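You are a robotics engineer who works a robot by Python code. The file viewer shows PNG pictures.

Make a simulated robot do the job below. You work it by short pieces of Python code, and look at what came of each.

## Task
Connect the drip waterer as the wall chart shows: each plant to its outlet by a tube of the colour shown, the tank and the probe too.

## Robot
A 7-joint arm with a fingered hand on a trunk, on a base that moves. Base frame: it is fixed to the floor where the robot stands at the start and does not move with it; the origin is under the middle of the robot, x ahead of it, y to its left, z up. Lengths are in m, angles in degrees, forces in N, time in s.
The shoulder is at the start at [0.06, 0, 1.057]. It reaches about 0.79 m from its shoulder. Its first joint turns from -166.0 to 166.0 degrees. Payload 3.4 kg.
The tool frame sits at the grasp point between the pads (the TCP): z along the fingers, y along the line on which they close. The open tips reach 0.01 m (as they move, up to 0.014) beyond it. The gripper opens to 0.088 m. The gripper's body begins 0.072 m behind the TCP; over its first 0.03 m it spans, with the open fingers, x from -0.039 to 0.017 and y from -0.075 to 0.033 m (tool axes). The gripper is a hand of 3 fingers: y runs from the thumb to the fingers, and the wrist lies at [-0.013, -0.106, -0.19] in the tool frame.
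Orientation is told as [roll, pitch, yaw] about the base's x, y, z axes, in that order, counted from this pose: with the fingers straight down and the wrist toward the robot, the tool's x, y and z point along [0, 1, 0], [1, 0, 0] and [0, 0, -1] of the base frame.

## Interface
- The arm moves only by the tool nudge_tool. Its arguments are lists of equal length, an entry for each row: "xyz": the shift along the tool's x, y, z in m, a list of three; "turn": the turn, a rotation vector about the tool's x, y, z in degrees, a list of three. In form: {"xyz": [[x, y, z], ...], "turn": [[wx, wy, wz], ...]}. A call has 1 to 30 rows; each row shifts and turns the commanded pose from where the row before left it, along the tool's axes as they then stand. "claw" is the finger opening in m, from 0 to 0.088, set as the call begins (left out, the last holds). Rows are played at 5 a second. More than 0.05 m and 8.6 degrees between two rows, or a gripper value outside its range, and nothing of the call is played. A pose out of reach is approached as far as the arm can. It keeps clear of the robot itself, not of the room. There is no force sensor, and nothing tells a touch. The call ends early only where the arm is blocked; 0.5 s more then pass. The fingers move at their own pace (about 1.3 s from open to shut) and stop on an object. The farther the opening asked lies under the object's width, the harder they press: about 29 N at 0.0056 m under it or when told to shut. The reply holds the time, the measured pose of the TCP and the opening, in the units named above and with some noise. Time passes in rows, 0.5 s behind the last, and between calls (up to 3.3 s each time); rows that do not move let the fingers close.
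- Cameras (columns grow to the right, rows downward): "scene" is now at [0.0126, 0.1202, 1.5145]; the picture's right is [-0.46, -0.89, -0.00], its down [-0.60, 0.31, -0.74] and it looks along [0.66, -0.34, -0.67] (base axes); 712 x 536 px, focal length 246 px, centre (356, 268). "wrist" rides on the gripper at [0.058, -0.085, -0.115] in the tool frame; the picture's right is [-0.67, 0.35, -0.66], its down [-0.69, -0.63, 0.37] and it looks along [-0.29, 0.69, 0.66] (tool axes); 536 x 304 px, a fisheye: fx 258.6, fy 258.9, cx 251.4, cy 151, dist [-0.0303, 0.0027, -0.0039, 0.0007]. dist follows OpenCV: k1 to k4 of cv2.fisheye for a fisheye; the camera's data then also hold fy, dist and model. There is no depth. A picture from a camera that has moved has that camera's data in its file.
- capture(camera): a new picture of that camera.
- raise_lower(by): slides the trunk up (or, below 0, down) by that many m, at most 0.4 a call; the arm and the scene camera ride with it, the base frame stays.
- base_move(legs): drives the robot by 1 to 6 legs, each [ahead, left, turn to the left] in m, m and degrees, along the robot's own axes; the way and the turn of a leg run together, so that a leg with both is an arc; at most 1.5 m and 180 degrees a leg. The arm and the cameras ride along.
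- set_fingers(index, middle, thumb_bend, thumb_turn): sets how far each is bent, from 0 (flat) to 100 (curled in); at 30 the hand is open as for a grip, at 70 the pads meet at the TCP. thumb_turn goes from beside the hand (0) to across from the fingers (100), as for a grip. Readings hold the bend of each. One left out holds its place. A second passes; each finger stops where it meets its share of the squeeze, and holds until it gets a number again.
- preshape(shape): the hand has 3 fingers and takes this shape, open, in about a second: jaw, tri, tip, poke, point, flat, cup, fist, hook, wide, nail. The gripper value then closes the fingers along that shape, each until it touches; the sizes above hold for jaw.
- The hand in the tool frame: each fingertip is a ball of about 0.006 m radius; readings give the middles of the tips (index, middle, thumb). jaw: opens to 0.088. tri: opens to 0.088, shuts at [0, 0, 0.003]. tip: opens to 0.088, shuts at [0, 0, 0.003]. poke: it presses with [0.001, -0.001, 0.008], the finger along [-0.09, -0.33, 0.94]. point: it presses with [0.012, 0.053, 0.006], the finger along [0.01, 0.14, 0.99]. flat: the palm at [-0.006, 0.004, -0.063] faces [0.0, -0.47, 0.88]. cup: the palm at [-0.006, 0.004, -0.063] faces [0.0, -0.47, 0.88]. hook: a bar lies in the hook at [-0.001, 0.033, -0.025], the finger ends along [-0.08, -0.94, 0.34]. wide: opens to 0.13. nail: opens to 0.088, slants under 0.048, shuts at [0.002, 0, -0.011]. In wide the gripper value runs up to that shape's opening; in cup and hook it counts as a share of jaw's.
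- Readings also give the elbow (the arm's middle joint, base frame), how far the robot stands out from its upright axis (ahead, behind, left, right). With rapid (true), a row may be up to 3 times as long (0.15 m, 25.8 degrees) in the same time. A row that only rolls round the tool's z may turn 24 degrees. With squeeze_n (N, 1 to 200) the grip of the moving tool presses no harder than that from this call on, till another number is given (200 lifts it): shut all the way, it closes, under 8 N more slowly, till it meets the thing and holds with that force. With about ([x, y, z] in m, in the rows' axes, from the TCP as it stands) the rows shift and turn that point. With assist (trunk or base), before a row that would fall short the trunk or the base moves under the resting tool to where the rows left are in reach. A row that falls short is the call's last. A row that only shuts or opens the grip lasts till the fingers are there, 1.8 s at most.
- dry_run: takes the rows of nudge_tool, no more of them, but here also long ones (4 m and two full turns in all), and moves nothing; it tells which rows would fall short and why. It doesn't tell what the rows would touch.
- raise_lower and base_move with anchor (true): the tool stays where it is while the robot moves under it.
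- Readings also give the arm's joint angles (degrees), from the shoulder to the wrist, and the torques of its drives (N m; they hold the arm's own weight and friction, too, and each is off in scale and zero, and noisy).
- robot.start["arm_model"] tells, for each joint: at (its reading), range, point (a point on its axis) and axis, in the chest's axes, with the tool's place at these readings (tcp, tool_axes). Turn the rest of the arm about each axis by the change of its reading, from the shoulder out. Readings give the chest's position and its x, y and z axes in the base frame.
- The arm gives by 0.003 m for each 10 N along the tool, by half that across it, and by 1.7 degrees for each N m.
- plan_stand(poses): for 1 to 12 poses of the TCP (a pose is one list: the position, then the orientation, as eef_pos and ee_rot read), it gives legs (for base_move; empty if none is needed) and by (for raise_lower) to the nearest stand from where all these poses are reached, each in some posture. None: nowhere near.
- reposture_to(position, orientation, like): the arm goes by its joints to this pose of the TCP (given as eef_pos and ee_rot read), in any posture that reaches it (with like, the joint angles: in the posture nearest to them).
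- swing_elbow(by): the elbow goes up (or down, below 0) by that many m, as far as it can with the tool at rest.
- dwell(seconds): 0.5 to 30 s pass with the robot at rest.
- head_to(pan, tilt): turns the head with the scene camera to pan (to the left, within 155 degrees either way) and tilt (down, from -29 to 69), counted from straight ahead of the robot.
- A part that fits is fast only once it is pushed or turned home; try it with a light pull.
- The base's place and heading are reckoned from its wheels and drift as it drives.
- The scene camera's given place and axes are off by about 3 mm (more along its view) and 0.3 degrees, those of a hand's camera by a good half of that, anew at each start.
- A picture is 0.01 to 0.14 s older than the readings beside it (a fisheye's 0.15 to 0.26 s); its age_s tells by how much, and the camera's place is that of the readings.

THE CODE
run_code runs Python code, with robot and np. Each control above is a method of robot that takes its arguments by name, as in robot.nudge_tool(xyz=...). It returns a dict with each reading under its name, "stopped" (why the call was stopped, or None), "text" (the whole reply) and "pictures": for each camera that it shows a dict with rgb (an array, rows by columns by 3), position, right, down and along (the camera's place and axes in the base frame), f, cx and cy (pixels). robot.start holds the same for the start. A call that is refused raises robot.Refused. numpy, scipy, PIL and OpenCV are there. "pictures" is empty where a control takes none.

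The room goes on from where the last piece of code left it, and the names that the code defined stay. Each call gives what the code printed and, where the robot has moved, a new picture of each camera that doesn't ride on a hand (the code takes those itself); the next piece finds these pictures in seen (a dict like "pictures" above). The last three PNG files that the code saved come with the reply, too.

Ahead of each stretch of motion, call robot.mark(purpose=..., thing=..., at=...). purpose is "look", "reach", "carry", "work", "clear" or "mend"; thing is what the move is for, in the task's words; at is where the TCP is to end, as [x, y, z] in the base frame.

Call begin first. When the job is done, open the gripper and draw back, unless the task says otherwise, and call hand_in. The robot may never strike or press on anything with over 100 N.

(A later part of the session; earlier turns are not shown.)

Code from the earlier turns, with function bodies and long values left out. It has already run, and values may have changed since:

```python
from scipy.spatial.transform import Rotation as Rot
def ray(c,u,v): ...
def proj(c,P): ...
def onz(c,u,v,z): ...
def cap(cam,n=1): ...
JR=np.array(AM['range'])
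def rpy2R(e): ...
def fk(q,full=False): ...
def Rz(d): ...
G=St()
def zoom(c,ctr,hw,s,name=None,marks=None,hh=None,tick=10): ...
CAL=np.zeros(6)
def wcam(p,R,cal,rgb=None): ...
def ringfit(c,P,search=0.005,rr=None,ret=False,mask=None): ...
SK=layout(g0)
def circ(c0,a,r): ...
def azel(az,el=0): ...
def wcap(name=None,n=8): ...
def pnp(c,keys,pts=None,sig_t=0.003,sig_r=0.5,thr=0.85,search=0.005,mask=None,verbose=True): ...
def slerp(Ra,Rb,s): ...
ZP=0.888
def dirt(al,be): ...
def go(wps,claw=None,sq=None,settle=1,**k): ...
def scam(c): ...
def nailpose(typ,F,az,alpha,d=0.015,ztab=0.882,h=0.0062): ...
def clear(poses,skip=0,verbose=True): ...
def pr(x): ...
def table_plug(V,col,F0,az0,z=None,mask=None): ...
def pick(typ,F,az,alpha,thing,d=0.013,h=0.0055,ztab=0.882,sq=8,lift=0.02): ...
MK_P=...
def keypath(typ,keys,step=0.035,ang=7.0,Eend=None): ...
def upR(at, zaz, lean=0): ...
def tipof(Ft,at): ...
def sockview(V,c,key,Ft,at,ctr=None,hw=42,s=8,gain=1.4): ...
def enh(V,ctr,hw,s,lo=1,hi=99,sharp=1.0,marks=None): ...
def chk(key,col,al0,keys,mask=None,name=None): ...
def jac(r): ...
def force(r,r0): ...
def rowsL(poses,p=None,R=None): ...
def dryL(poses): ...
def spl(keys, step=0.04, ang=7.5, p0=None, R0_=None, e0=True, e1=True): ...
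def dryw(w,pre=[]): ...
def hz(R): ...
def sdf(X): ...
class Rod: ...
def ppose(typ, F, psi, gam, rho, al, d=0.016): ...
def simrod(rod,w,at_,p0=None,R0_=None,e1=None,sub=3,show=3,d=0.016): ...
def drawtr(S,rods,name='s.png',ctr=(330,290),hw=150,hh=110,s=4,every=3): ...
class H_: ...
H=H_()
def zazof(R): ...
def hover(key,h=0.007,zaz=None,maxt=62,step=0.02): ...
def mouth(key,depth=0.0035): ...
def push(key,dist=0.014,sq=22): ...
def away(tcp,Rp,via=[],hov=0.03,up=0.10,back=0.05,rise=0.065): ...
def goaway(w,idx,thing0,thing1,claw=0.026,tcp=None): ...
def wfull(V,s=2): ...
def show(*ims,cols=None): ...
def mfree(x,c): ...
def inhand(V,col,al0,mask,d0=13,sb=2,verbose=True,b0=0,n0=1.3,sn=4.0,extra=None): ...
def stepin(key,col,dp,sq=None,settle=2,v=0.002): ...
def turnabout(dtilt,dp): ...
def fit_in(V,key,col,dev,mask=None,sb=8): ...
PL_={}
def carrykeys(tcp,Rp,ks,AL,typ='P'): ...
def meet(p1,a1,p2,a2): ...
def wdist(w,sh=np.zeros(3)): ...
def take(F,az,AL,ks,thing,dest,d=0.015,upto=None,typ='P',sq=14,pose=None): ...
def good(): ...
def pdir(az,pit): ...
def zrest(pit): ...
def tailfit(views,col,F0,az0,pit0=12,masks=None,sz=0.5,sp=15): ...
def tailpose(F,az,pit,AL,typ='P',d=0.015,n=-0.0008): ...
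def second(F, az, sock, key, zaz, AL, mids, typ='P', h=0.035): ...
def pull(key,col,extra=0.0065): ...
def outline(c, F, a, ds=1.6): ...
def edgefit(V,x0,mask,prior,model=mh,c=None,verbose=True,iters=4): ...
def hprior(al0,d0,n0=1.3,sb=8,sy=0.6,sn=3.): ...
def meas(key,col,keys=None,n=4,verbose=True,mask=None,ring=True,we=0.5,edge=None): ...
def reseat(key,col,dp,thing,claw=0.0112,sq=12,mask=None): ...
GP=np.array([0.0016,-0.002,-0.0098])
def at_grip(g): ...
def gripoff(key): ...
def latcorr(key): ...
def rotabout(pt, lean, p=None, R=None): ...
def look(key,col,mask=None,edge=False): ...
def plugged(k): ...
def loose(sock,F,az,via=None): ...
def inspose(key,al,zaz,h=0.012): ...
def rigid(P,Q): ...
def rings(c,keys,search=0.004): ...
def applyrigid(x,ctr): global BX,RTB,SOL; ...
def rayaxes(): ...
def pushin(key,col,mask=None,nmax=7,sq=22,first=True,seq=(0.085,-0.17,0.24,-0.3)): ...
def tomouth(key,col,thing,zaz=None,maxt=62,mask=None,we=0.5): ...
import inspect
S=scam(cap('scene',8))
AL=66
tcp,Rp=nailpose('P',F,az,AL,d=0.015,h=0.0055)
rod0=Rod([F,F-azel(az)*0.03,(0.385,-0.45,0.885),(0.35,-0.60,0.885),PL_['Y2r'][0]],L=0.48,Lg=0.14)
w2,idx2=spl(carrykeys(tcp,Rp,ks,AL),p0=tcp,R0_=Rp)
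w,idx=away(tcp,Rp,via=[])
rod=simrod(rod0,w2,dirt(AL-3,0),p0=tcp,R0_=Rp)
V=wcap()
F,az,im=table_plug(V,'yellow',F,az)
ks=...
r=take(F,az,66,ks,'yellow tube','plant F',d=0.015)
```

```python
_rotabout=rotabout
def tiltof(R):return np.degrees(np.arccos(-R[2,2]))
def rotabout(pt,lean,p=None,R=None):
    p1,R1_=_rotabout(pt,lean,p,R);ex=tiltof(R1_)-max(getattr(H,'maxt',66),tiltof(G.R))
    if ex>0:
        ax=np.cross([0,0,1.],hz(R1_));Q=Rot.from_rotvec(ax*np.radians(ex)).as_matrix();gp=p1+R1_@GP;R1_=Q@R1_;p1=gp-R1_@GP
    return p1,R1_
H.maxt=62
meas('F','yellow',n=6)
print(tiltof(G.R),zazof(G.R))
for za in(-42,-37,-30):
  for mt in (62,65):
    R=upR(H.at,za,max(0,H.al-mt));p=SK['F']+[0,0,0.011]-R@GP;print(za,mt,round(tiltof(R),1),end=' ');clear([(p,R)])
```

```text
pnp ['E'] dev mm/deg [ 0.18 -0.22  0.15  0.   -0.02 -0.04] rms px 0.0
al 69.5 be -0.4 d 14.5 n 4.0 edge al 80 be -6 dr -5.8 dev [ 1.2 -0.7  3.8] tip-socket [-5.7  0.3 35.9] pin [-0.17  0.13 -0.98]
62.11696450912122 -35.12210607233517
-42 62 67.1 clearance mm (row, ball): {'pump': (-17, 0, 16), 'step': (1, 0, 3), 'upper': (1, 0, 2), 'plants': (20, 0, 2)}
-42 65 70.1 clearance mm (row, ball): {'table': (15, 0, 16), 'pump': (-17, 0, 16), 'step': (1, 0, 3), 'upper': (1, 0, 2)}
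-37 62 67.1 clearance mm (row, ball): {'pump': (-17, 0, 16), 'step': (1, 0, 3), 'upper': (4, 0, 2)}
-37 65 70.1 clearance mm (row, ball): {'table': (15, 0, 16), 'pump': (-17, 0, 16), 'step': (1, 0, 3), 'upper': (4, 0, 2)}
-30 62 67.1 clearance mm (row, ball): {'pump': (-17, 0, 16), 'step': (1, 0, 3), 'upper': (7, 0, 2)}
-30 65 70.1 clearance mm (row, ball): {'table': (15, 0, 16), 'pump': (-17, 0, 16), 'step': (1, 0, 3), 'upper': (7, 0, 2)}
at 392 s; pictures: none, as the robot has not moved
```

```python
def hover(key,h=0.007,zaz=None,maxt=62,step=0.02):
    al=abs(np.degrees(np.arctan2(H.at[0],H.at[2])))
    R=upR(H.at,zazof(G.R) if zaz is None else zaz,max(0,al-maxt));p=SK[key]+[0,0,h]-R@tipof(H.Ft,H.at)-H.dev;H.maxt=maxt
    mid=p+[0,0,max(0,(G.p[2]-p[2])*0.4)];w,_=spl([(mid,slerp(G.R,R,0.9)),(p,R,1.5)],step=step,ang=6)
    clear(w[-1:]);return go(w,ang=8.5,settle=1)
for k in 'EFG':print(k,proj(H.c,SK[k]),ringfit(H.c,SK[k],0.004))
for za in(-42,-37,-30):
  for mt in (58,60,62):
    R=upR(dirt(mt,0),za);p=SK['F']+[0,0,0.011]-R@GP;print(za,mt,round(tiltof(R),1),end=' ');clear([(p,R)])
show(*[zoom(H.c,proj(H.c,SK[k]),22,9,marks=[(proj(H.c,circ(SK[k],np.array([0,0,1.]),0.0075)),(0,255,0))]) for k in 'EFG'])
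```

```text
E [218.8384  30.8827] (array([218.7848,  30.9598]), np.float64(0.7975945785450012), array([ 0.7735, -0.3255,  0.9313]), np.float64(0.008201))
F [150.4128 147.8663] (array([150.5158, 148.3098]), np.float64(0.6748585516356778), array([ 0.7624, -0.419 ,  0.9313]), np.float64(0.008201))
G [ 95.4057 282.5399] None
-42 58 58.0 clearance mm (row, ball): {'pump': (7, 0, 16), 'step': (3, 0, 3), 'upper': (2, 0, 2), 'plants': (18, 0, 7)}
-42 60 60.0 clearance mm (row, ball): {'pump': (3, 0, 16), 'step': (3, 0, 3), 'upper': (2, 0, 2), 'plants': (18, 0, 7)}
-42 62 62.0 clearance mm (row, ball): {'pump': (-2, 0, 16), 'step': (3, 0, 3), 'upper': (2, 0, 2), 'plants': (19, 0, 7)}
-37 58 58.0 clearance mm (row, ball): {'pump': (7, 0, 16), 'step': (3, 0, 3), 'upper': (4, 0, 2)}
-37 60 60.0 clearance mm (row, ball): {'pump': (3, 0, 16), 'step': (3, 0, 3), 'upper': (4, 0, 2)}
-37 62 62.0 clearance mm (row, ball): {'pump': (-2, 0, 16), 'step': (3, 0, 3), 'upper': (4, 0, 2)}
-30 58 58.0 clearance mm (row, ball): {'pump': (7, 0, 16), 'step': (3, 0, 3), 'upper': (8, 0, 2)}
-30 60 60.0 clearance mm (row, ball): {'pump': (3, 0, 16), 'step': (3, 0, 3), 'upper': (8, 0, 2)}
-30 62 62.0 clearance mm (row, ball): {'pump': (-2, 0, 16), 'step': (3, 0, 3), 'upper': (8, 0, 2)}
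at 392 s; pictures: p86.png
```

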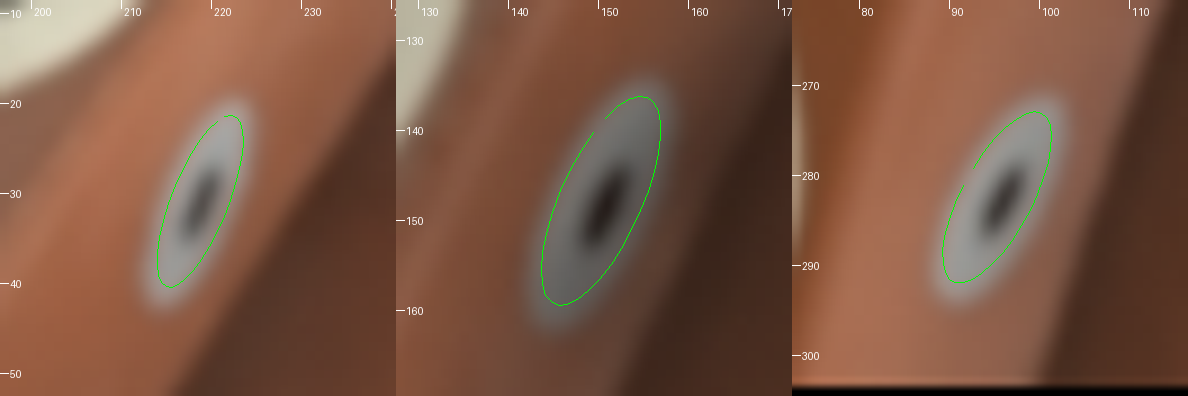

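```python
src=inspect.getsource(pnp).replace('thr-0.15','thr-0.25');exec(src)
hover('F',maxt=60,zaz=-36);meas('F','yellow',n=6);show(H.ims[-1],enh(H.V,proj(H.V,H.V['tp']+H.V['tR']@H.Ft),30,9))
```

```text
clearance mm (row, ball): {'pump': (16, 0, 16), 'step': (19, 0, 3), 'upper': (1, 0, 2), 'plants': (15, 0, 2)}
t 392.6 cmd [ 0.7731 -0.4239  0.9568] dev mm [ 1.  -0.6  1.8] deg [-0.4 -0.2 -0.5] gap 0.0056 q [-147  -65 -144   56 -129  -12   20] elb [ 0.29 -0.35  1.14] tq [0.54, 12.81, 3.9, -5.77, 0.12, -0.01, 0.02] chest z 1.0571
pnp ['E'] dev mm/deg [ 0.27 -0.23  0.61  0.1  -0.01 -0.05] rms px 0.01
al 71.3 be -1.6 d 14.7 n 3.9 edge al 71 be -1 dr 0.5 dev [ 1.5 -0.9  4.4] tip-socket [ 2.6 -0.6  8.9] pin [-0.14  0.14 -0.98]
at 393 s; pictures: scene, p87.png
```

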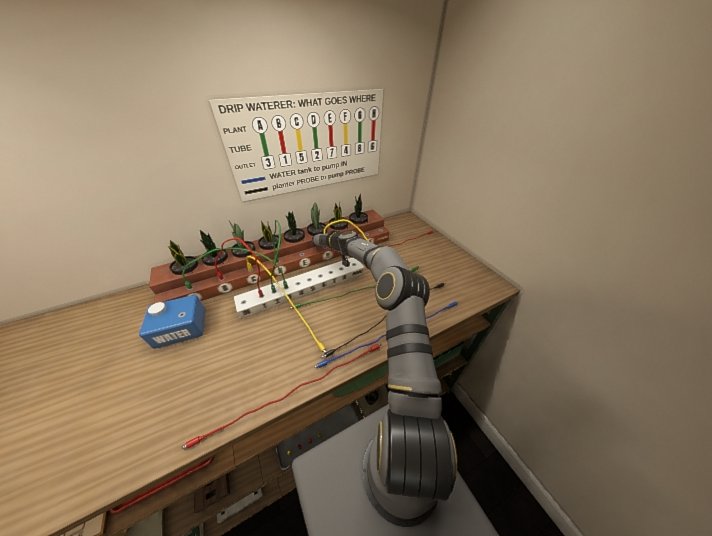

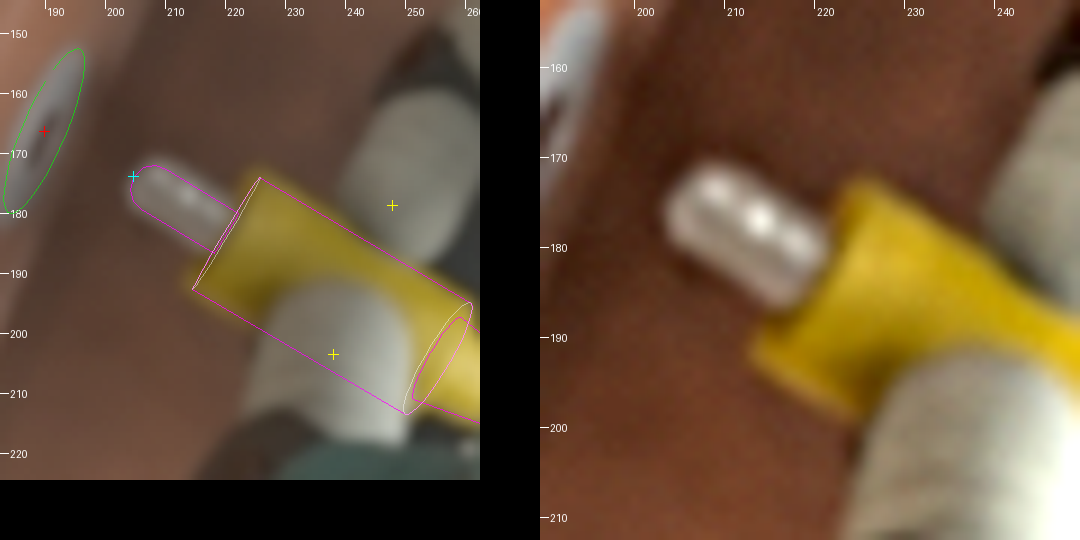

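```python
robot.mark(purpose='work',thing='yellow tube into plant F',at=(G.p+[-0.004,0.002,-0.018]).tolist())
H.e=H.e-[0.0004,0,0];mouth('F',0.0035);meas('F','yellow',ring=False,edge=True);show(H.ims[-1],enh(H.V,proj(H.V,H.V['tp']+H.V['tR']@H.Ft),24,10))
```

```text
t 394.0 cmd [ 0.7709 -0.4233  0.9444] dev mm [ 1.9 -0.9  0.9] deg [-0.4 -0.2 -0.5] gap 0.0 q [-145  -67 -140   57 -129  -10   16] elb [ 0.28 -0.35  1.14] tq [0.02, 12.66, 4.05, -5.24, 0.18, -0.08, 0.05] chest z 1.0571
F [ 0.1 -0.7  0.4]
al 70.1 be -0.0 d 15.0 n 10.7 edge al 54 be -2 dr -6.6 dev [0. 0. 0.] tip-socket [ 1.8  1.5 -9.5] pin [-0.01  0.05 -1.  ]
at 394 s; pictures: scene, p88.png
```

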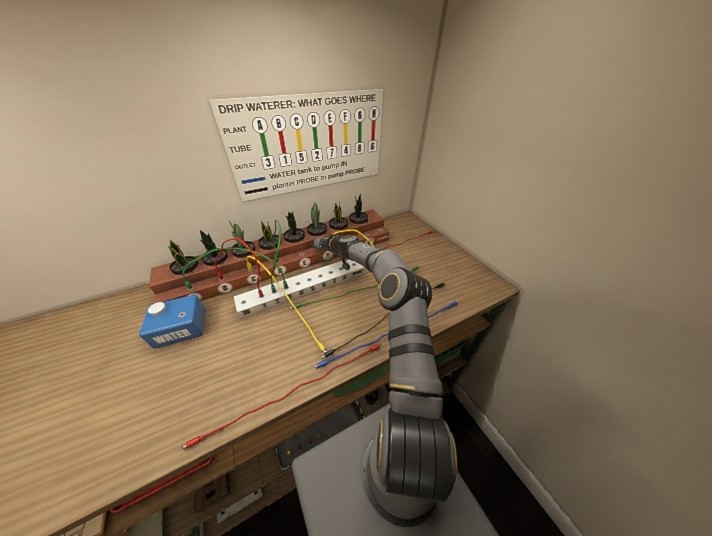

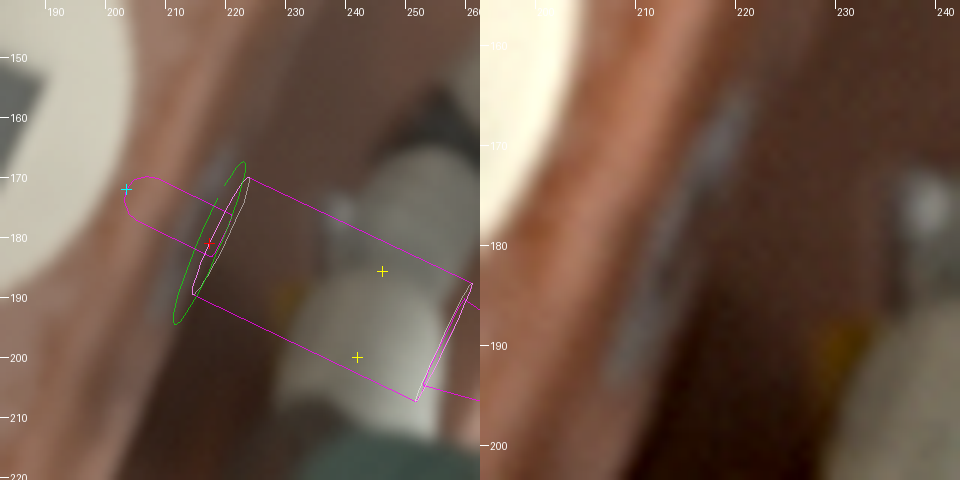

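```python
V=wcap(None,6);S=scam(cap('scene',6))
show(wfull(V),enh(V,(250,200),45,7));show(zoom(S,(350,255),60,10,hh=50,tick=10));print(G.r['fingertips'],G.r['bend'])
```

```text
[[0.0028, 0.0031, -0.0096], [-0.0071, -0.004, -0.0409], [0.0021, -0.0077, -0.0115]] [76.0, 94.0, 52.0, 100.0]
at 394 s; pictures: p89.png, p90.png
```

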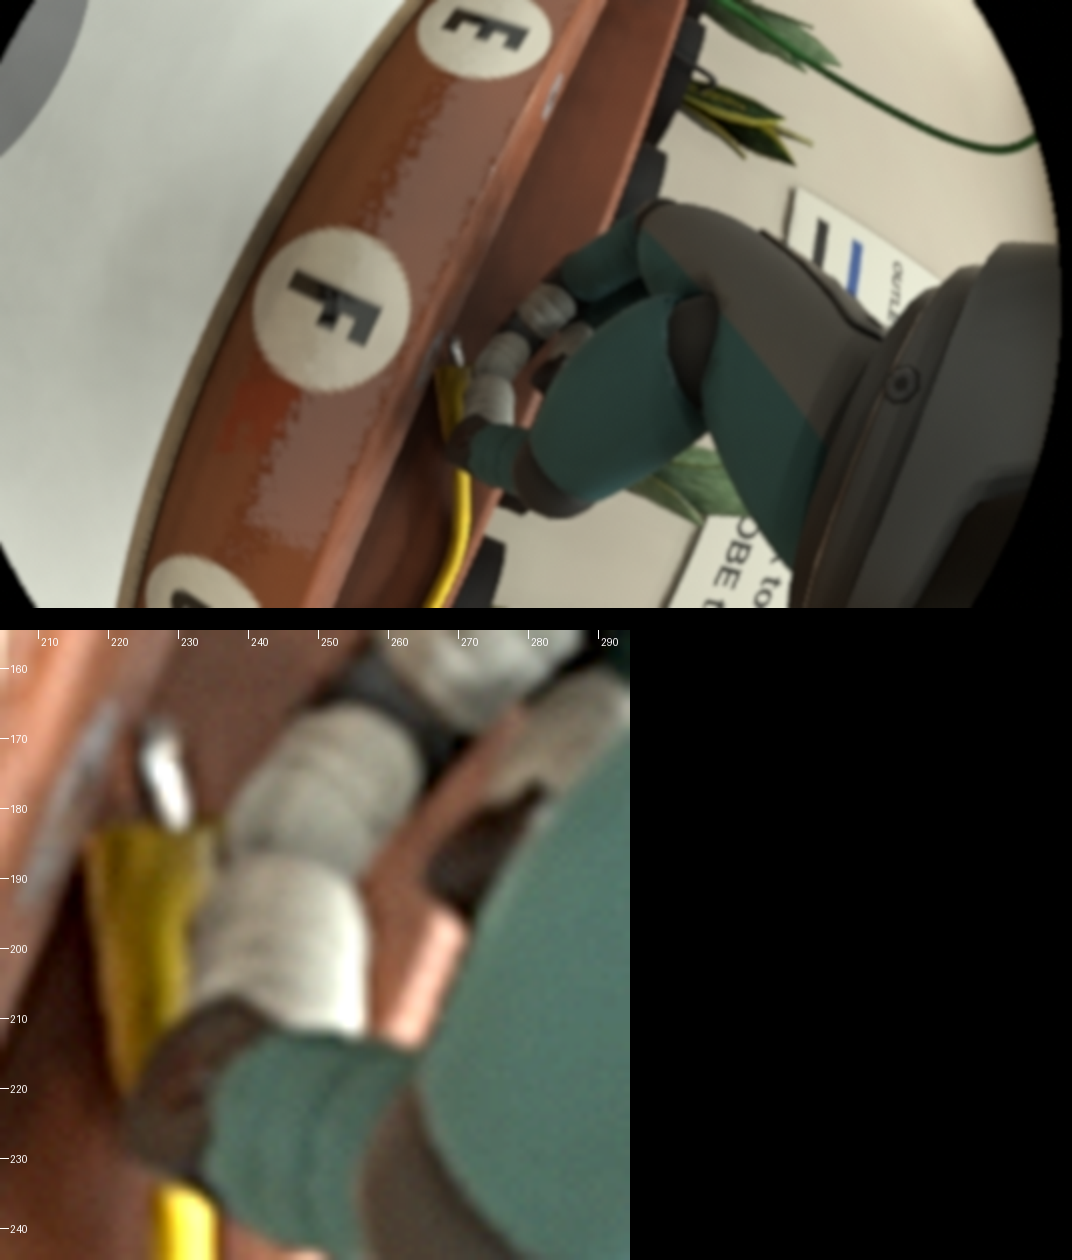

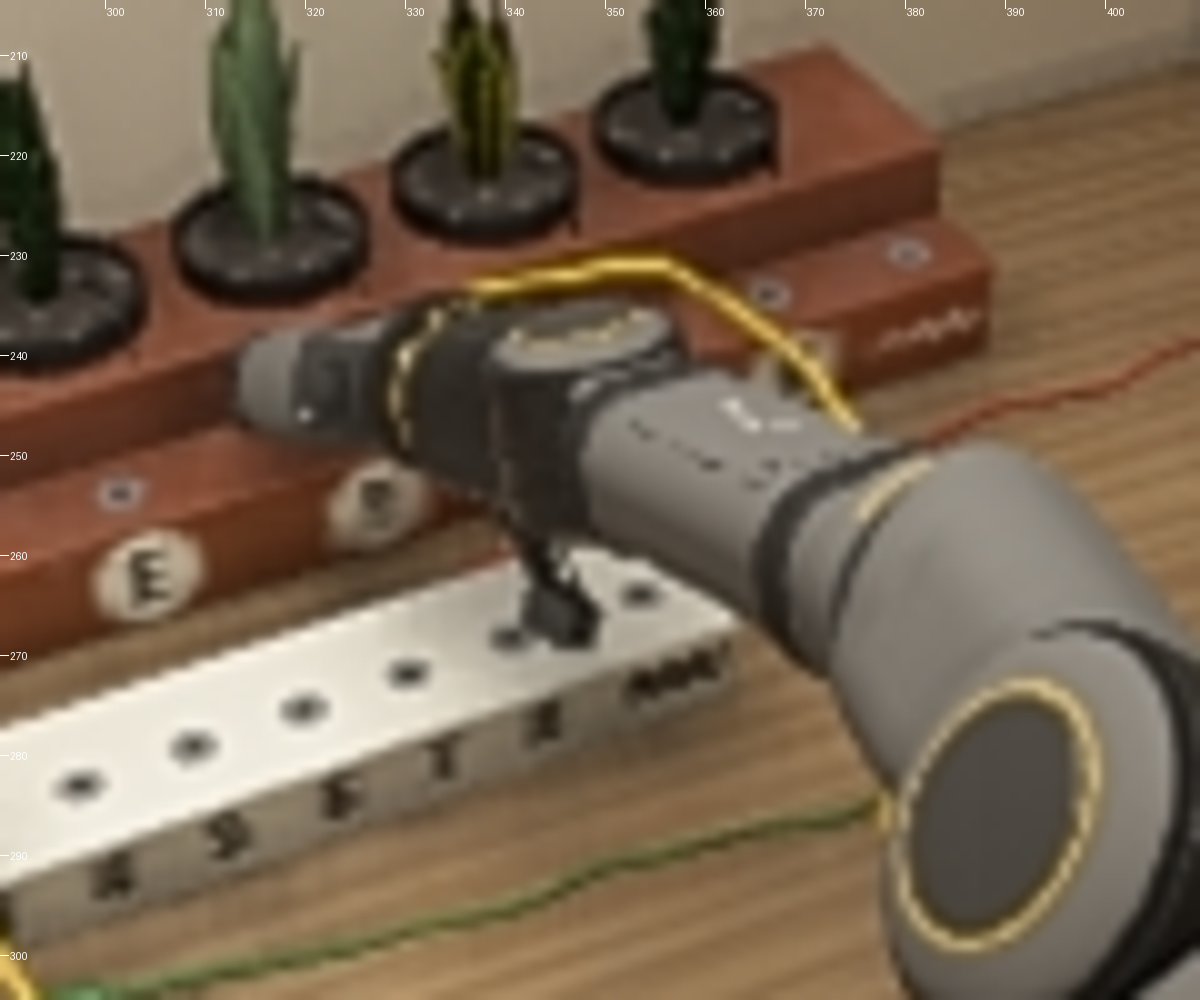

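```python
Ft,at,x=inhand(H.Vlift,'yellow',66,MK_P,d0=15,b0=0,sb=2,verbose=True,n0=1.3);print(H.n)
print('tube on table',onz(S,377.7,285,0.886),onz(S,377.7,285,0.9))
for z in(0.94,0.96,0.98,1.0):print(z,onz(S,355,231,z).round(3),onz(S,375,247,z).round(3),onz(S,337,233.5,z).round(3))
Vc=wcam(G.p+[0.0015,-0.001,0.003],G.R,CAL,V['rgb'])
for uv in[(226,184),(227,170),(231,236),(231,265),(218,302)]:
    d=ray(Vc,*uv);print(uv,[ (Vc['position']+d*t).round(3) for t in(0.13,0.15,0.17)])
show(enh(H.Vlift,(238,190),36,8))
```

```text
fit [ 1.78 -2.06 -9.91 69.39 -1.85 13.06] rms 0.89
n 1.2 pin tip [23.4 -2.8 -1.8]
1.1660705012454466
tube on table [ 0.5133 -0.4883  0.886 ] [ 0.5032 -0.479   0.9   ]
0.94 [ 0.774 -0.572  0.94 ] [ 0.639 -0.572  0.94 ] [ 0.801 -0.5    0.94 ]
0.96 [ 0.749 -0.554  0.96 ] [ 0.619 -0.554  0.96 ] [ 0.775 -0.485  0.96 ]
0.98 [ 0.724 -0.537  0.98 ] [ 0.599 -0.537  0.98 ] [ 0.749 -0.47   0.98 ]
1.0 [ 0.699 -0.52   1.   ] [ 0.579 -0.52   1.   ] [ 0.724 -0.456  1.   ]
(226, 184) [array([ 0.75 , -0.419,  0.94 ]), array([ 0.77 , -0.42 ,  0.939]), array([ 0.79 , -0.42 ,  0.937])]
(227, 170) [array([ 0.75 , -0.412,  0.938]), array([ 0.77 , -0.412,  0.936]), array([ 0.79 , -0.412,  0.934])]
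(231, 236) [array([ 0.748, -0.442,  0.953]), array([ 0.767, -0.446,  0.953]), array([ 0.787, -0.451,  0.953])]
(231, 265) [array([ 0.744, -0.455,  0.959]), array([ 0.763, -0.461,  0.96 ]), array([ 0.782, -0.468,  0.961])]
(218, 302) [array([ 0.736, -0.473,  0.96 ]), array([ 0.754, -0.483,  0.961]), array([ 0.771, -0.492,  0.962])]
at 394 s; pictures: p91.png
```

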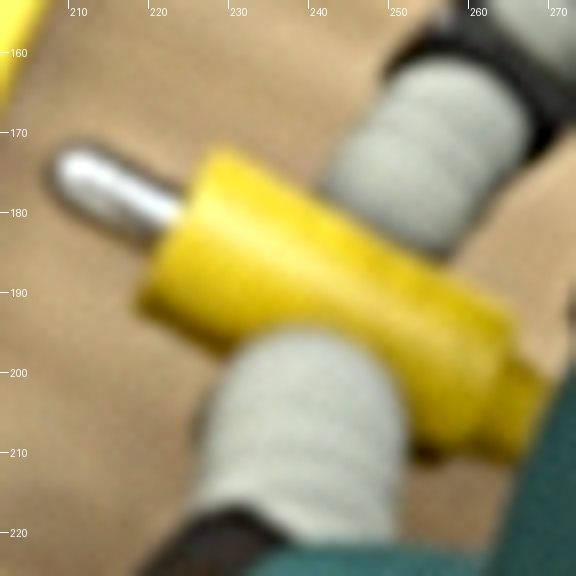

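```python
Fb=np.array([0.465,-0.425,ZP]);azb=130
tcp,Rp=nailpose('P',Fb,azb,60,d=0.015,h=0.0045)
b=hz(G.R)
keys=[(G.p-b*0.02+[0,0,0.018],None,2),(G.p-b*0.06+[0,0,0.075],slerp(G.R,Rp,0.08)),((0.58,-0.40,1.04),slerp(G.R,Rp,0.6)),(tcp+[0,0,0.11],Rp)]
w,idx=spl(keys);d=dryw(w+[(tcp,Rp)]);clear(w[1:]);print(wdist([(tcp,Rp)]+w).round(2));print(d['text'])
```

```text
17 rows (every 1): would fall short: row 17 (row 17: joint 3, 5 at its end (1 is at the shoulder); short by 0.086 m and 1.0 degrees; another posture of the arm reaches the last pose; with assist the robot looks for a place from which the rows are in reach)

clearance mm (row, ball): {}
[0.53 0.53 0.51 0.5  0.49 0.49 0.49 0.49 0.5  0.51 0.51 0.52 0.52 0.53 0.53 0.54 0.54]
would fall short: row 17 (row 17: joint 3, 5 at its end (1 is at the shoulder); short by 0.086 m and 1.0 degrees; another posture of the arm reaches the last pose; with assist the robot looks for a place from which the rows are in reach)
fingertips at the last pose, as now bent (base frame): [[0.476, -0.431, 0.887], [0.488, -0.453, 0.909], [0.471, -0.438, 0.887]]
at 394 s; pictures: scene
```

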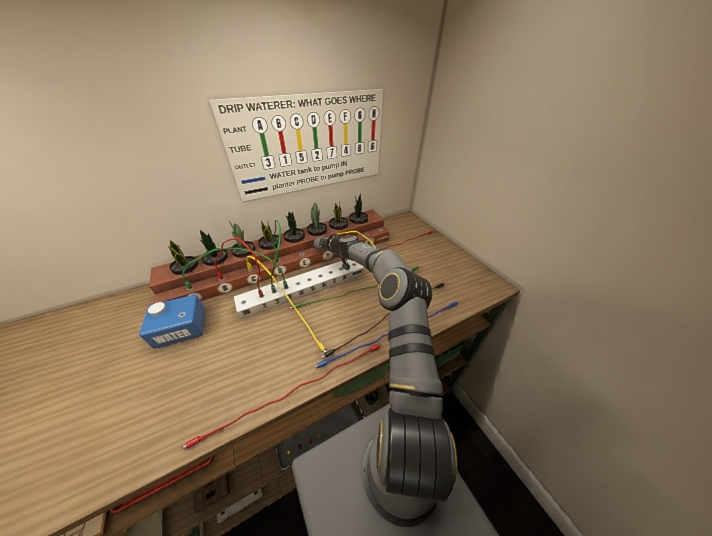

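```python
def tochest(p,R,ch=None,hd=None):
    ch=np.array(G.r['chest position']) if ch is None else ch;Q=Rz(G.r['robot x, y, heading'][2] if hd is None else hd);return Q.T@(p-ch),Q.T@R
def ikfree(p,R,q,it=40):
    q=np.array(q,float)
    for k in range(it):
        pp,RR,pts,axs=fk(q,True);e=np.r_[p-pp,0.2*Rot.from_matrix(R@RR.T).as_rotvec()]
        J=np.vstack([np.cross(axs,pp-pts).T,0.2*axs.T])
        if np.linalg.norm(e)<1e-4:break
        dq=np.degrees(J.T@np.linalg.solve(J@J.T+1e-5*np.eye(6),e));m=np.abs(dq).max();q=q+dq*min(1,10/m)
    return q,np.linalg.norm(e),J,pts
def selfm(p,R,q,n=14,st=12):
    p,R=tochest(p,R);q,e,J,pts=ikfree(p,R,q);out=[(q,pts[3])]
    for sg in(1,-1):
        qq=q.copy();JJ=J;v0=np.linalg.svd(JJ)[2][-1]*sg
        for i in range(n):
            v=np.linalg.svd(JJ)[2][-1];v*=np.sign(v@v0);v0=v;qq,e,JJ,pts=ikfree(p,R,qq+v*st)
            out=out+[(qq,pts[3])] if sg>0 else [(qq,pts[3])]+out
    return out
def follow(w,q):
    o=[]
    for x in w:q,e,J,pts=ikfree(*tochest(x[0],x[1]),q);o.append(q)
    return np.array(o)
Q=follow(w+[(tcp+[0,0,0.06],Rp),(tcp,Rp)],G.r['joint angles']);print(Q.round(0))
for q,el in selfm(tcp,Rp,Q[-1],n=14,st=15):print(q.round(0),el.round(2),'ok' if np.all(q>JR[:,0])and np.all(q<JR[:,1]) else '')
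```

```text
[[-143.  -65. -138.   61. -129.   -9.   15.]
 [-139.  -62. -134.   68. -128.   -6.   13.]
 [-142.  -50. -143.   73. -125.  -10.   24.]
 [-148.  -41. -154.   76. -126.  -17.   38.]
 [-151.  -37. -161.   77. -129.  -24.   48.]
 [-153.  -34. -166.   77. -132.  -32.   59.]
 [-154.  -33. -170.   76. -136.  -40.   68.]
 [-154.  -33. -173.   73. -138.  -49.   75.]
 [-153.  -33. -175.   70. -140.  -57.   82.]
 [-152.  -34. -176.   68. -140.  -65.   87.]
 [-150.  -36. -177.   65. -141.  -73.   90.]
 [-149.  -38. -177.   63. -141.  -79.   94.]
 [-147.  -41. -178.   61. -141.  -85.   96.]
 [-145.  -44. -179.   59. -141.  -91.   99.]
 [-143.  -48. -179.   56. -141.  -96.  101.]
 [-142.  -51. -179.   55. -141.  -99.  102.]
 [-142.  -54. -180.   58. -141.  -94.   98.]
 [-142.  -61. -180.   58. -141.  -88.   94.]]
[-120. -116.  -46.   58. -268. -110.  139.] [ 0.2  -0.2  -0.09] 
[-116. -112.  -56.   58. -260. -106.  138.] [ 0.2  -0.21 -0.08] 
[-114. -107.  -65.   58. -251. -102.  137.] [ 0.19 -0.22 -0.06] 
[-112. -102.  -75.   58. -242.  -97.  135.] [ 0.19 -0.23 -0.05] 
[-111.  -97.  -84.   58. -232.  -93.  133.] [ 0.18 -0.23 -0.03] 
[-110.  -91.  -93.   58. -223.  -90.  130.] [ 0.18 -0.23 -0.01] 
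[-111.  -85. -102.   58. -214.  -87.  126.] [ 0.19 -0.23  0.01] 
[-113.  -80. -111.   58. -204.  -85.  122.] [ 0.19 -0.23  0.03] 
[-115.  -75. -120.   58. -194.  -83.  118.] [ 0.2  -0.22  0.05] 
[-118.  -71. -129.   58. -185.  -82.  113.] [ 0.2  -0.21  0.06] 
[-122.  -67. -139.   58. -176.  -82.  109.] [ 0.21 -0.2   0.08] 
[-126.  -65. -149.   58. -167.  -83.  105.] [ 0.22 -0.19  0.09] 
[-131.  -62. -159.   58. -158.  -84.  101.] [ 0.23 -0.18  0.09] 
[-137.  -61. -169.   58. -150.  -86.   97.] [ 0.24 -0.16  0.1 ] 
[-142.  -61. -180.   58. -141.  -88.   94.] [ 0.25 -0.15  0.1 ] 
[-148.  -61. -190.   58. -133.  -91.   91.] [ 0.26 -0.14  0.1 ] 
[-153.  -62. -201.   58. -125.  -94.   88.] [ 0.27 -0.12  0.09] 
[-158.  -64. -211.   58. -117.  -98.   86.] [ 0.28 -0.11  0.09] 
[-163.  -68. -221.   58. -108. -102.   84.] [ 0.29 -0.1   0.08] 
[-166.  -71. -231.   58.  -99. -106.   83.] [ 0.3  -0.09  0.06] 
[-170.  -76. -241.   58.  -90. -111.   83.] [ 0.31 -0.08  0.05] 
[-172.  -81. -250.   58.  -81. -116.   83.] [ 0.31 -0.07  0.03] 
[-173.  -86. -259.   58.  -71. -120.   84.] [ 0.32 -0.06  0.01] 
[-174.  -91. -267.   58.  -61. -124.   86.] [ 0.32 -0.06 -0.01] 
[-174.  -96. -275.   58.  -51. -128.   89.] [ 0.32 -0.06 -0.03] 
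[-173. -101. -283.   58.  -40. -131.   93.] [ 0.31 -0.06 -0.04] 
[-172. -105. -291.   58.  -29. -133.   97.] [ 0.31 -0.07 -0.06] 
[-170. -110. -299.   58.  -18. -134.  102.] [ 0.3  -0.07 -0.07] 
[-167. -113. -307.   58.   -8. -135.  107.] [ 0.3  -0.08 -0.08]
at 394 s; pictures: none, as the robot has not moved
```

```python
def fkw(q):
    p,R,pts,ax=fk(q,True);Q=Rz(G.r['robot x, y, heading'][2]);ch=np.array(G.r['chest position']);return ch+Q@p,Q@R,ch+pts@Q.T
ph=tcp+[0,0,0.13]
for pa in[(0.66,-0.38,1.06),(0.6,-0.39,1.1),(0.54,-0.40,1.12),(0.50,-0.40,1.12)]:
    keys=[(G.p-b*0.02+[0,0,0.018],None,2),(G.p-b*0.06+[0,0,0.075],None),(pa,None)]
    w,idx=spl(keys);qa=follow(w,G.r['joint angles'])[-1]
    sm=[s for s in selfm(np.array(pa),G.R,qa) if np.all(s[0]>JR[:,0]+3)and np.all(s[0]<JR[:,1]-3)]
    qa=max(sm,key=lambda s:s[1][2])[0]
    qb=ikfree(*tochest(ph,Rp),[35,55,0,58,39,90,-80])[0]
    P=np.array([fkw(qa+(qb-qa)*s)[0] for s in np.linspace(0,1,11)])
    print(pa,qa.round(0),qb.round(0));print(P.round(2).tolist())
```

```text
(0.66, -0.38, 1.06) [-130.  -27. -138.   98.  -88.  -14.   -7.] [ 38.  50.   0.  53.  40. 101. -76.]
[[0.66, -0.38, 1.06], [0.63, -0.47, 1.18], [0.58, -0.51, 1.27], [0.53, -0.52, 1.32], [0.51, -0.51, 1.33], [0.51, -0.49, 1.29], [0.52, -0.48, 1.22], [0.51, -0.47, 1.13], [0.5, -0.45, 1.06], [0.49, -0.44, 1.01], [0.47, -0.43, 1.01]]
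(0.6, -0.39, 1.1) [-123.  -11. -141.  108.  -93.  -26.    5.] [ 38.  50.   0.  53.  40. 101. -76.]
[[0.6, -0.39, 1.1], [0.59, -0.46, 1.2], [0.56, -0.5, 1.27], [0.53, -0.51, 1.31], [0.52, -0.52, 1.3], [0.51, -0.52, 1.25], [0.51, -0.51, 1.17], [0.5, -0.5, 1.09], [0.49, -0.47, 1.02], [0.48, -0.44, 0.99], [0.47, -0.43, 1.01]]
(0.54, -0.4, 1.12) [ 32.  -2.   3. 117. -94. -38.   9.] [ 38.  50.   0.  53.  40. 101. -76.]
[[0.54, -0.4, 1.12], [0.55, -0.48, 1.14], [0.54, -0.55, 1.14], [0.52, -0.6, 1.12], [0.49, -0.62, 1.08], [0.46, -0.62, 1.04], [0.45, -0.6, 1.01], [0.45, -0.56, 0.98], [0.46, -0.51, 0.97], [0.47, -0.47, 0.98], [0.47, -0.43, 1.01]]
(0.5, -0.4, 1.12) [ 32.  -9.  -1. 124. -95. -42.   8.] [ 38.  50.   0.  53.  40. 101. -76.]
[[0.5, -0.4, 1.12], [0.52, -0.48, 1.14], [0.51, -0.55, 1.15], [0.49, -0.6, 1.13], [0.46, -0.63, 1.1], [0.44, -0.63, 1.06], [0.44, -0.61, 1.02], [0.44, -0.57, 0.99], [0.45, -0.52, 0.98], [0.46, -0.47, 0.98], [0.47, -0.43, 1.01]]
at 394 s; pictures: none, as the robot has not moved
```

```python
for pa,s in[((0.54,-0.40,1.12),0),((0.50,-0.40,1.12),0),((0.50,-0.36,1.10),0.15),((0.48,-0.30,1.10),0.1),((0.5,-0.25,1.12),0.2),((0.45,-0.33,1.06),0.4),((0.52,-0.46,1.12),0)]:
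    keys=[(G.p-b*0.02+[0,0,0.018],None,2),(G.p-b*0.06+[0,0,0.075],None),(pa,slerp(G.R,Rp,s)),(tcp+[0,0,0.11],Rp)]
    w,idx=spl(keys);print(pa,s,end=' ');d=dryw(w+[(tcp,Rp)])
```

```text
(0.54, -0.4, 1.12) 0 25 rows (every 1): every row is in reach

(0.5, -0.4, 1.12) 0 26 rows (every 1): every row is in reach

(0.5, -0.36, 1.1) 0.15 23 rows (every 1): every row is in reach

(0.48, -0.3, 1.1) 0.1 25 rows (every 1): every row is in reach

(0.5, -0.25, 1.12) 0.2 23 rows (every 1): every row is in reach

(0.45, -0.33, 1.06) 0.4 20 rows (every 1): every row is in reach

(0.52, -0.46, 1.12) 0 26 rows (every 1): would fall short: row 26 (row 26: joint 3, 5 at its end (1 is at the shoulder); short by 0.086 m and 1.0 degrees; another posture of the arm reaches the last pose; with assist the robot looks for a place from which the rows are in reach)
at 394 s; pictures: scene
```

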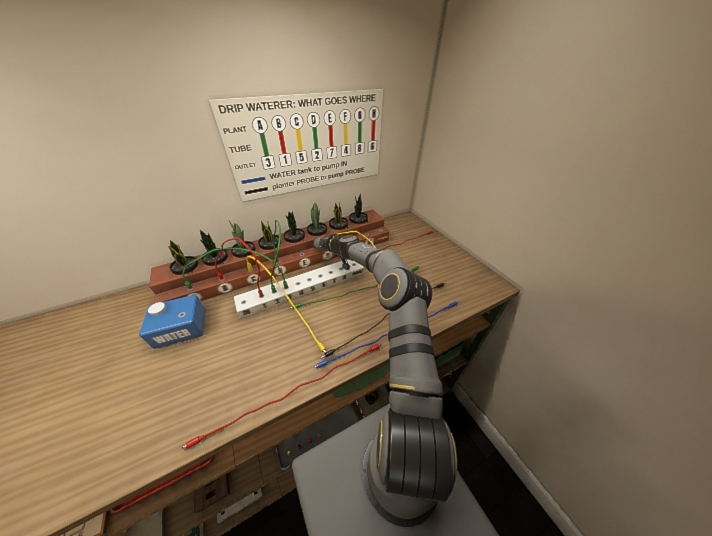

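```python
pa=np.array((0.51,-0.37,1.11))
keys=[(G.p-b*0.02+[0,0,0.018],None,2),(G.p-b*0.06+[0,0,0.075],None),(pa,slerp(G.R,Rp,0.1)),(tcp+[0,0,0.11],Rp)]
w,idx=spl(keys);dryw(w+[(tcp,Rp)])
robot.mark(purpose='mend',thing='yellow tube that slipped at plant F',at=w[idx[2]-1][0].tolist())
go(w[:2],settle=0,ang=8.5,quiet=True);r=go(w[2:idx[2]],claw=0.026,sq=8,settle=0,ang=8.5)
V=wcap(None,3);S=scam(cap('scene',4));show(wfull(V));show(zoom(S,(360,280),80,8,hh=60,tick=10))
```

```text
23 rows (every 1): every row is in reach

t 397.9 cmd [ 0.5069 -0.3701  1.1099] dev mm [-0.2  2.  -0.1] deg [-0.3 -0.2 -0.5] gap 0.0262 q [ -39  -19  -58  121 -131  -25   43] elb [ 0.04 -0.26  1.31] tq [0.45, -0.95, 2.1, -6.41, 0.31, 0.01, 0.06] chest z 1.0582
at 398 s; pictures: scene, p92.png, p93.png
```

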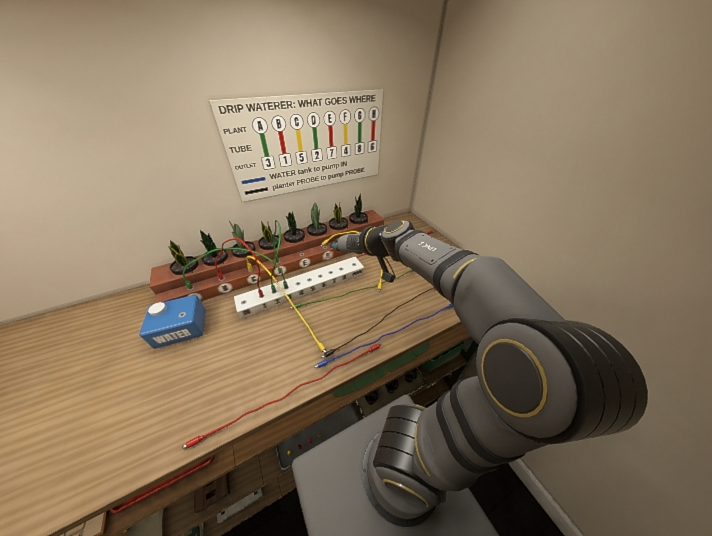

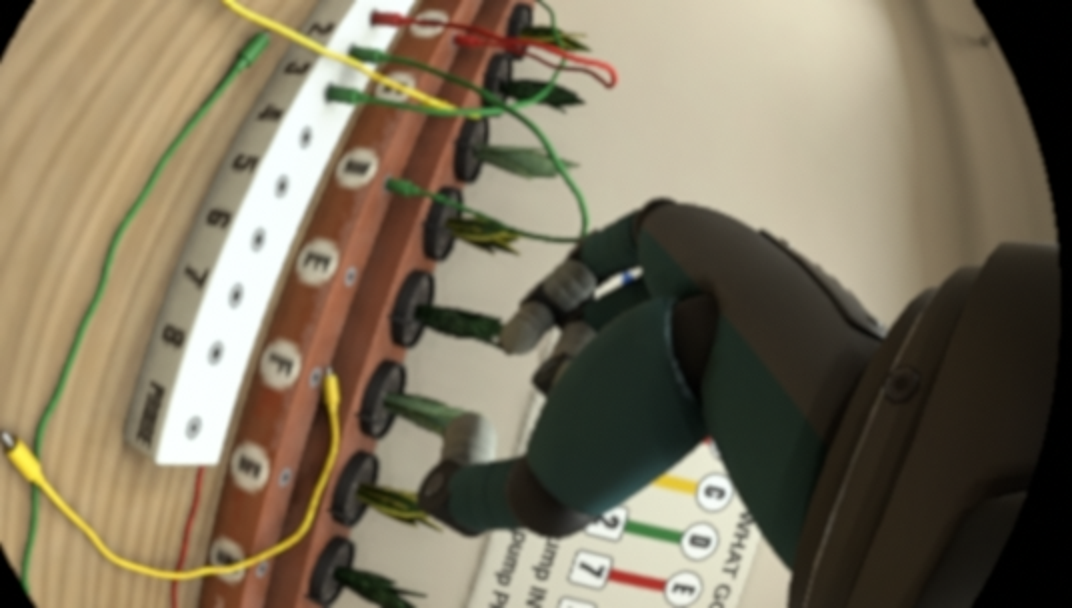

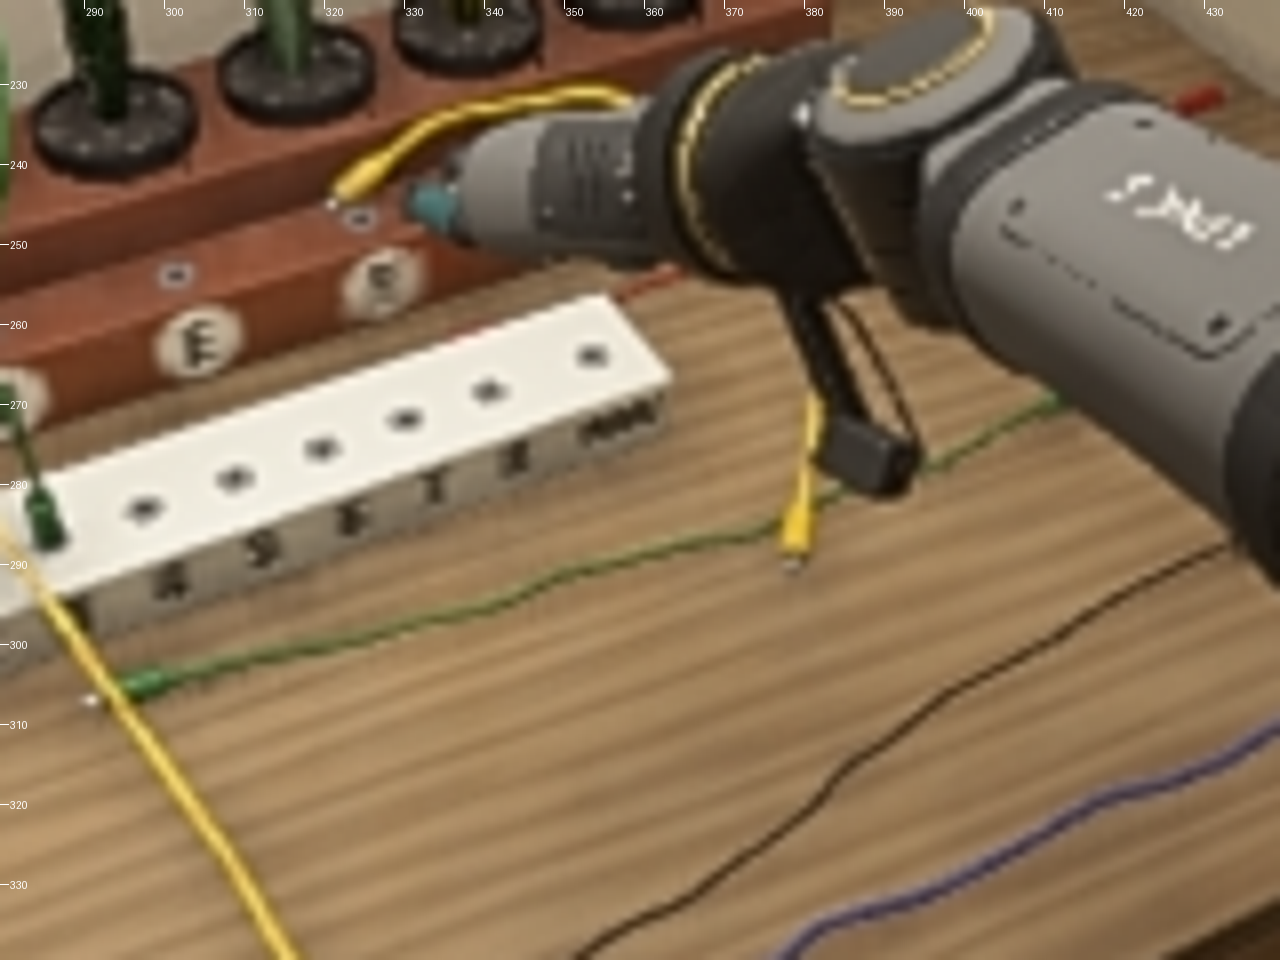

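```python
Fb,azb,pitb,ims=tailfit([S,V],'yellow',onz(S,378.6,288.5,0.889),140,pit0=8);print(Fb,azb,pitb);show(*ims)
import time
F0,az0=np.array([0.4373,-0.2237,ZP]),80.8;tcp0,Rp0=nailpose('P',F0,az0,66,d=0.015,h=0.0055)
for Lg,mp,mu in[(0.14,0.12,0.5),(0.11,0.12,0.5),(0.09,0.12,0.5),(0.11,0.2,0.9)]:
    t0=time.time();rod0=Rod([F0,F0-azel(az0)*0.03,(0.385,-0.45,0.885),(0.35,-0.60,0.885),PL_['Y2r'][0]],L=0.48,Lg=Lg,mp=mp,mu=mu)
    for i in range(10):rod0.step((F0,azel(az0)),None)
    print(Lg,mp,mu,end=' ');rod=simrod(rod0,H.w,dirt(69,0),p0=tcp0,R0_=Rp0,show=0);print('top',rod.X[:,2].max().round(3),round(time.time()-t0,1))
```

```text
fit [ 494.14 -480.35  888.04  133.95   10.91] rms 0.83
[ 0.4941 -0.4804  0.888 ] 133.95032259337833 10.90679438107507
0.14 0.12 0.5 end [ 0.453 -0.545  0.887] 164 -20
top 1.055 0.9
0.11 0.12 0.5 end [ 0.413 -0.564  0.888] 185 2
top 1.032 0.9
0.09 0.12 0.5 end [ 0.4   -0.562  0.888] 191 2
top 1.023 0.9
0.11 0.2 0.9 end [ 0.413 -0.574  0.888] 187 2
top 1.032 0.8
at 398 s; pictures: p94.png
```

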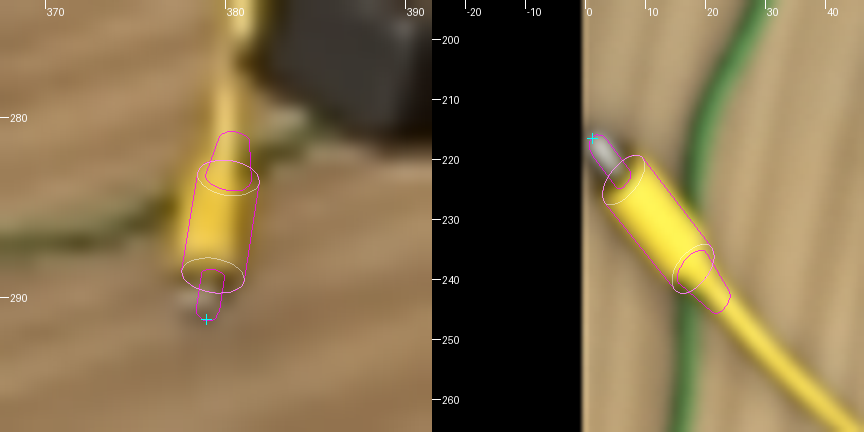

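```python
for Lg,mp,mu,L in[(0.16,0.12,0.5,0.48),(0.18,0.12,0.5,0.48),(0.21,0.12,0.5,0.48),(0.16,0.06,0.8,0.48),(0.14,0.12,0.5,0.46),(0.16,0.2,0.8,0.47)]:
    rod0=Rod([F0,F0-azel(az0)*0.03,(0.385,-0.45,0.885),(0.35,-0.60,0.885),PL_['Y2r'][0]],L=L,Lg=Lg,mp=mp,mu=mu)
    for i in range(10):rod0.step((F0,azel(az0)),None)
    print(Lg,mp,mu,L,end=' ');rod=simrod(rod0,H.w,dirt(69,0),p0=tcp0,R0_=Rp0,show=0);print('   top',rod.X[:,2].max().round(3))
# measured shape of the lying tube, from two cameras
Vc=V
pw=np.array([(331,378),(333,400),(333,450),(322,500),(300,538),(250,562),(180,576),(120,562),(80,525),(40,477),(15,447)])/2
ps=np.array([(322.5,243.5),(326,240),(333,234.5),(344,232),(354,231),(358,232)])
for u in ps:
    best=None
    for z in np.arange(0.92,1.0,0.002):
        P=onz(S,*u,z);q=proj(Vc,P);t=np.linspace(0,len(pw)-1,300);c=np.stack([np.interp(t,np.arange(len(pw)),pw[:,j]) for j in(0,1)],1);e=np.linalg.norm(c-q,axis=1).min()
        if best is None or e<best[0]:best=(e,P)
    print(u,best[0].round(1),best[1].round(3))
```

```text
0.16 0.12 0.5 0.48 end [ 0.434 -0.592  0.888] 197 -34
   top 1.059
0.18 0.12 0.5 0.48 end [ 0.466 -0.626  0.888] 205 -42
   top 1.065
0.21 0.12 0.5 0.48 end [ 0.74  -0.776  0.889] 264 -47
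   top 1.068
0.16 0.06 0.8 0.48 end [ 0.441 -0.609  0.888] 201 -35
   top 1.059
0.14 0.12 0.5 0.46 end [ 0.455 -0.563  0.887] 182 -31
   top 1.057
0.16 0.2 0.8 0.47 end [ 0.449 -0.574  0.887] 192 -39
   top 1.063
[322.5 243.5] 0.3 [ 0.782 -0.421  0.934]
[326. 240.] 0.2 [ 0.79  -0.442  0.938]
[333.  234.5] 0.3 [ 0.8   -0.48   0.944]
[344. 232.] 0.2 [ 0.771 -0.516  0.958]
[354. 231.] 0.3 [ 0.767 -0.562  0.948]
[358. 232.] 0.0 [ 0.773 -0.587  0.93 ]
at 398 s; pictures: none, as the robot has not moved
```

```python
S=scam(cap('scene',10));ro=rings(S,['IN','4','5','6','7','8','PP','E','F','T']);print({k:((v-SK[k])*1e3).round(1) for k,v in ro.items()})
```

```text
{'IN': array([-0.1,  0.4,  0. ]), '4': array([-0.1,  0.2,  0. ]), '5': array([-0.5,  0.3,  0. ]), '6': array([-0.5,  0.5,  0. ]), '7': array([-0.3,  0.5,  0. ]), '8': array([-0.4,  0.3,  0. ]), 'PP': array([-0.5,  0.3,  0. ]), 'E': array([-1.5,  0.8,  0. ]), 'F': array([-0.8,  0.7,  0. ]), 'T': array([0.2, 0.6, 0. ])}
at 398 s; pictures: none, as the robot has not moved
```

```python
def basego(leg,purpose,thing,at,**kw):
    b0=np.array(G.r['robot x, y, heading']);d0=np.array(G.r['eef_pos'])-G.p
    robot.mark(purpose=purpose,thing=thing,at=list(at));r=robot.base_move(legs=[leg],**kw);G.r=r;b1=np.array(r['robot x, y, heading']);print(r['stopped'],b0,b1,r['clock'])
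    if not kw.get('anchor'):
        Q=Rz(b1[2]-b0[2]);G.p=np.r_[b1[:2],0]+Q@(G.p-np.r_[b0[:2],0]);G.R=Q@G.R
    print('dev before',(d0*1e3).round(1),'after',((np.array(r['eef_pos'])-G.p)*1e3).round(1),Rot.from_matrix(rpy2R(r['ee_rot'])@G.R.T).as_rotvec(degrees=True).round(2),r['joint angles'],r['chest position']);return r
r=basego([0,-0.23,0],'mend','yellow tube for plant F (its free plug)',(Fb+[0.01,-0.01,0]).tolist())
S=scam(cap('scene',10));rn=rings(S,list(ro),0.009);print({k:((v-ro[k])*1e3).round(1) for k,v in rn.items()})
```

```text
None [ 0.028  -0.1944 -8.    ] [-0.0039 -0.4233 -7.7   ] 399.8
dev before [-0.2  2.  -0.1] after [0.5 0.1 0.9] [-0.19 -0.15 -0.67] [-39.3, -18.5, -58.1, 120.8, -131.1, -24.9, 43.3] [-0.0039, -0.4207, 1.0578]
{'IN': array([0. , 1.5, 0. ]), '4': array([0.3, 1. , 0. ]), '5': array([0.7, 1.1, 0. ]), '6': array([0.5, 0.9, 0. ]), '7': array([0.3, 0.7, 0. ]), '8': array([0.6, 0.8, 0. ]), 'PP': array([0.4, 1.2, 0. ]), 'E': array([1.5, 0.6, 0. ]), 'T': array([0.2, 2.1, 0. ])}
at 400 s; pictures: scene
```

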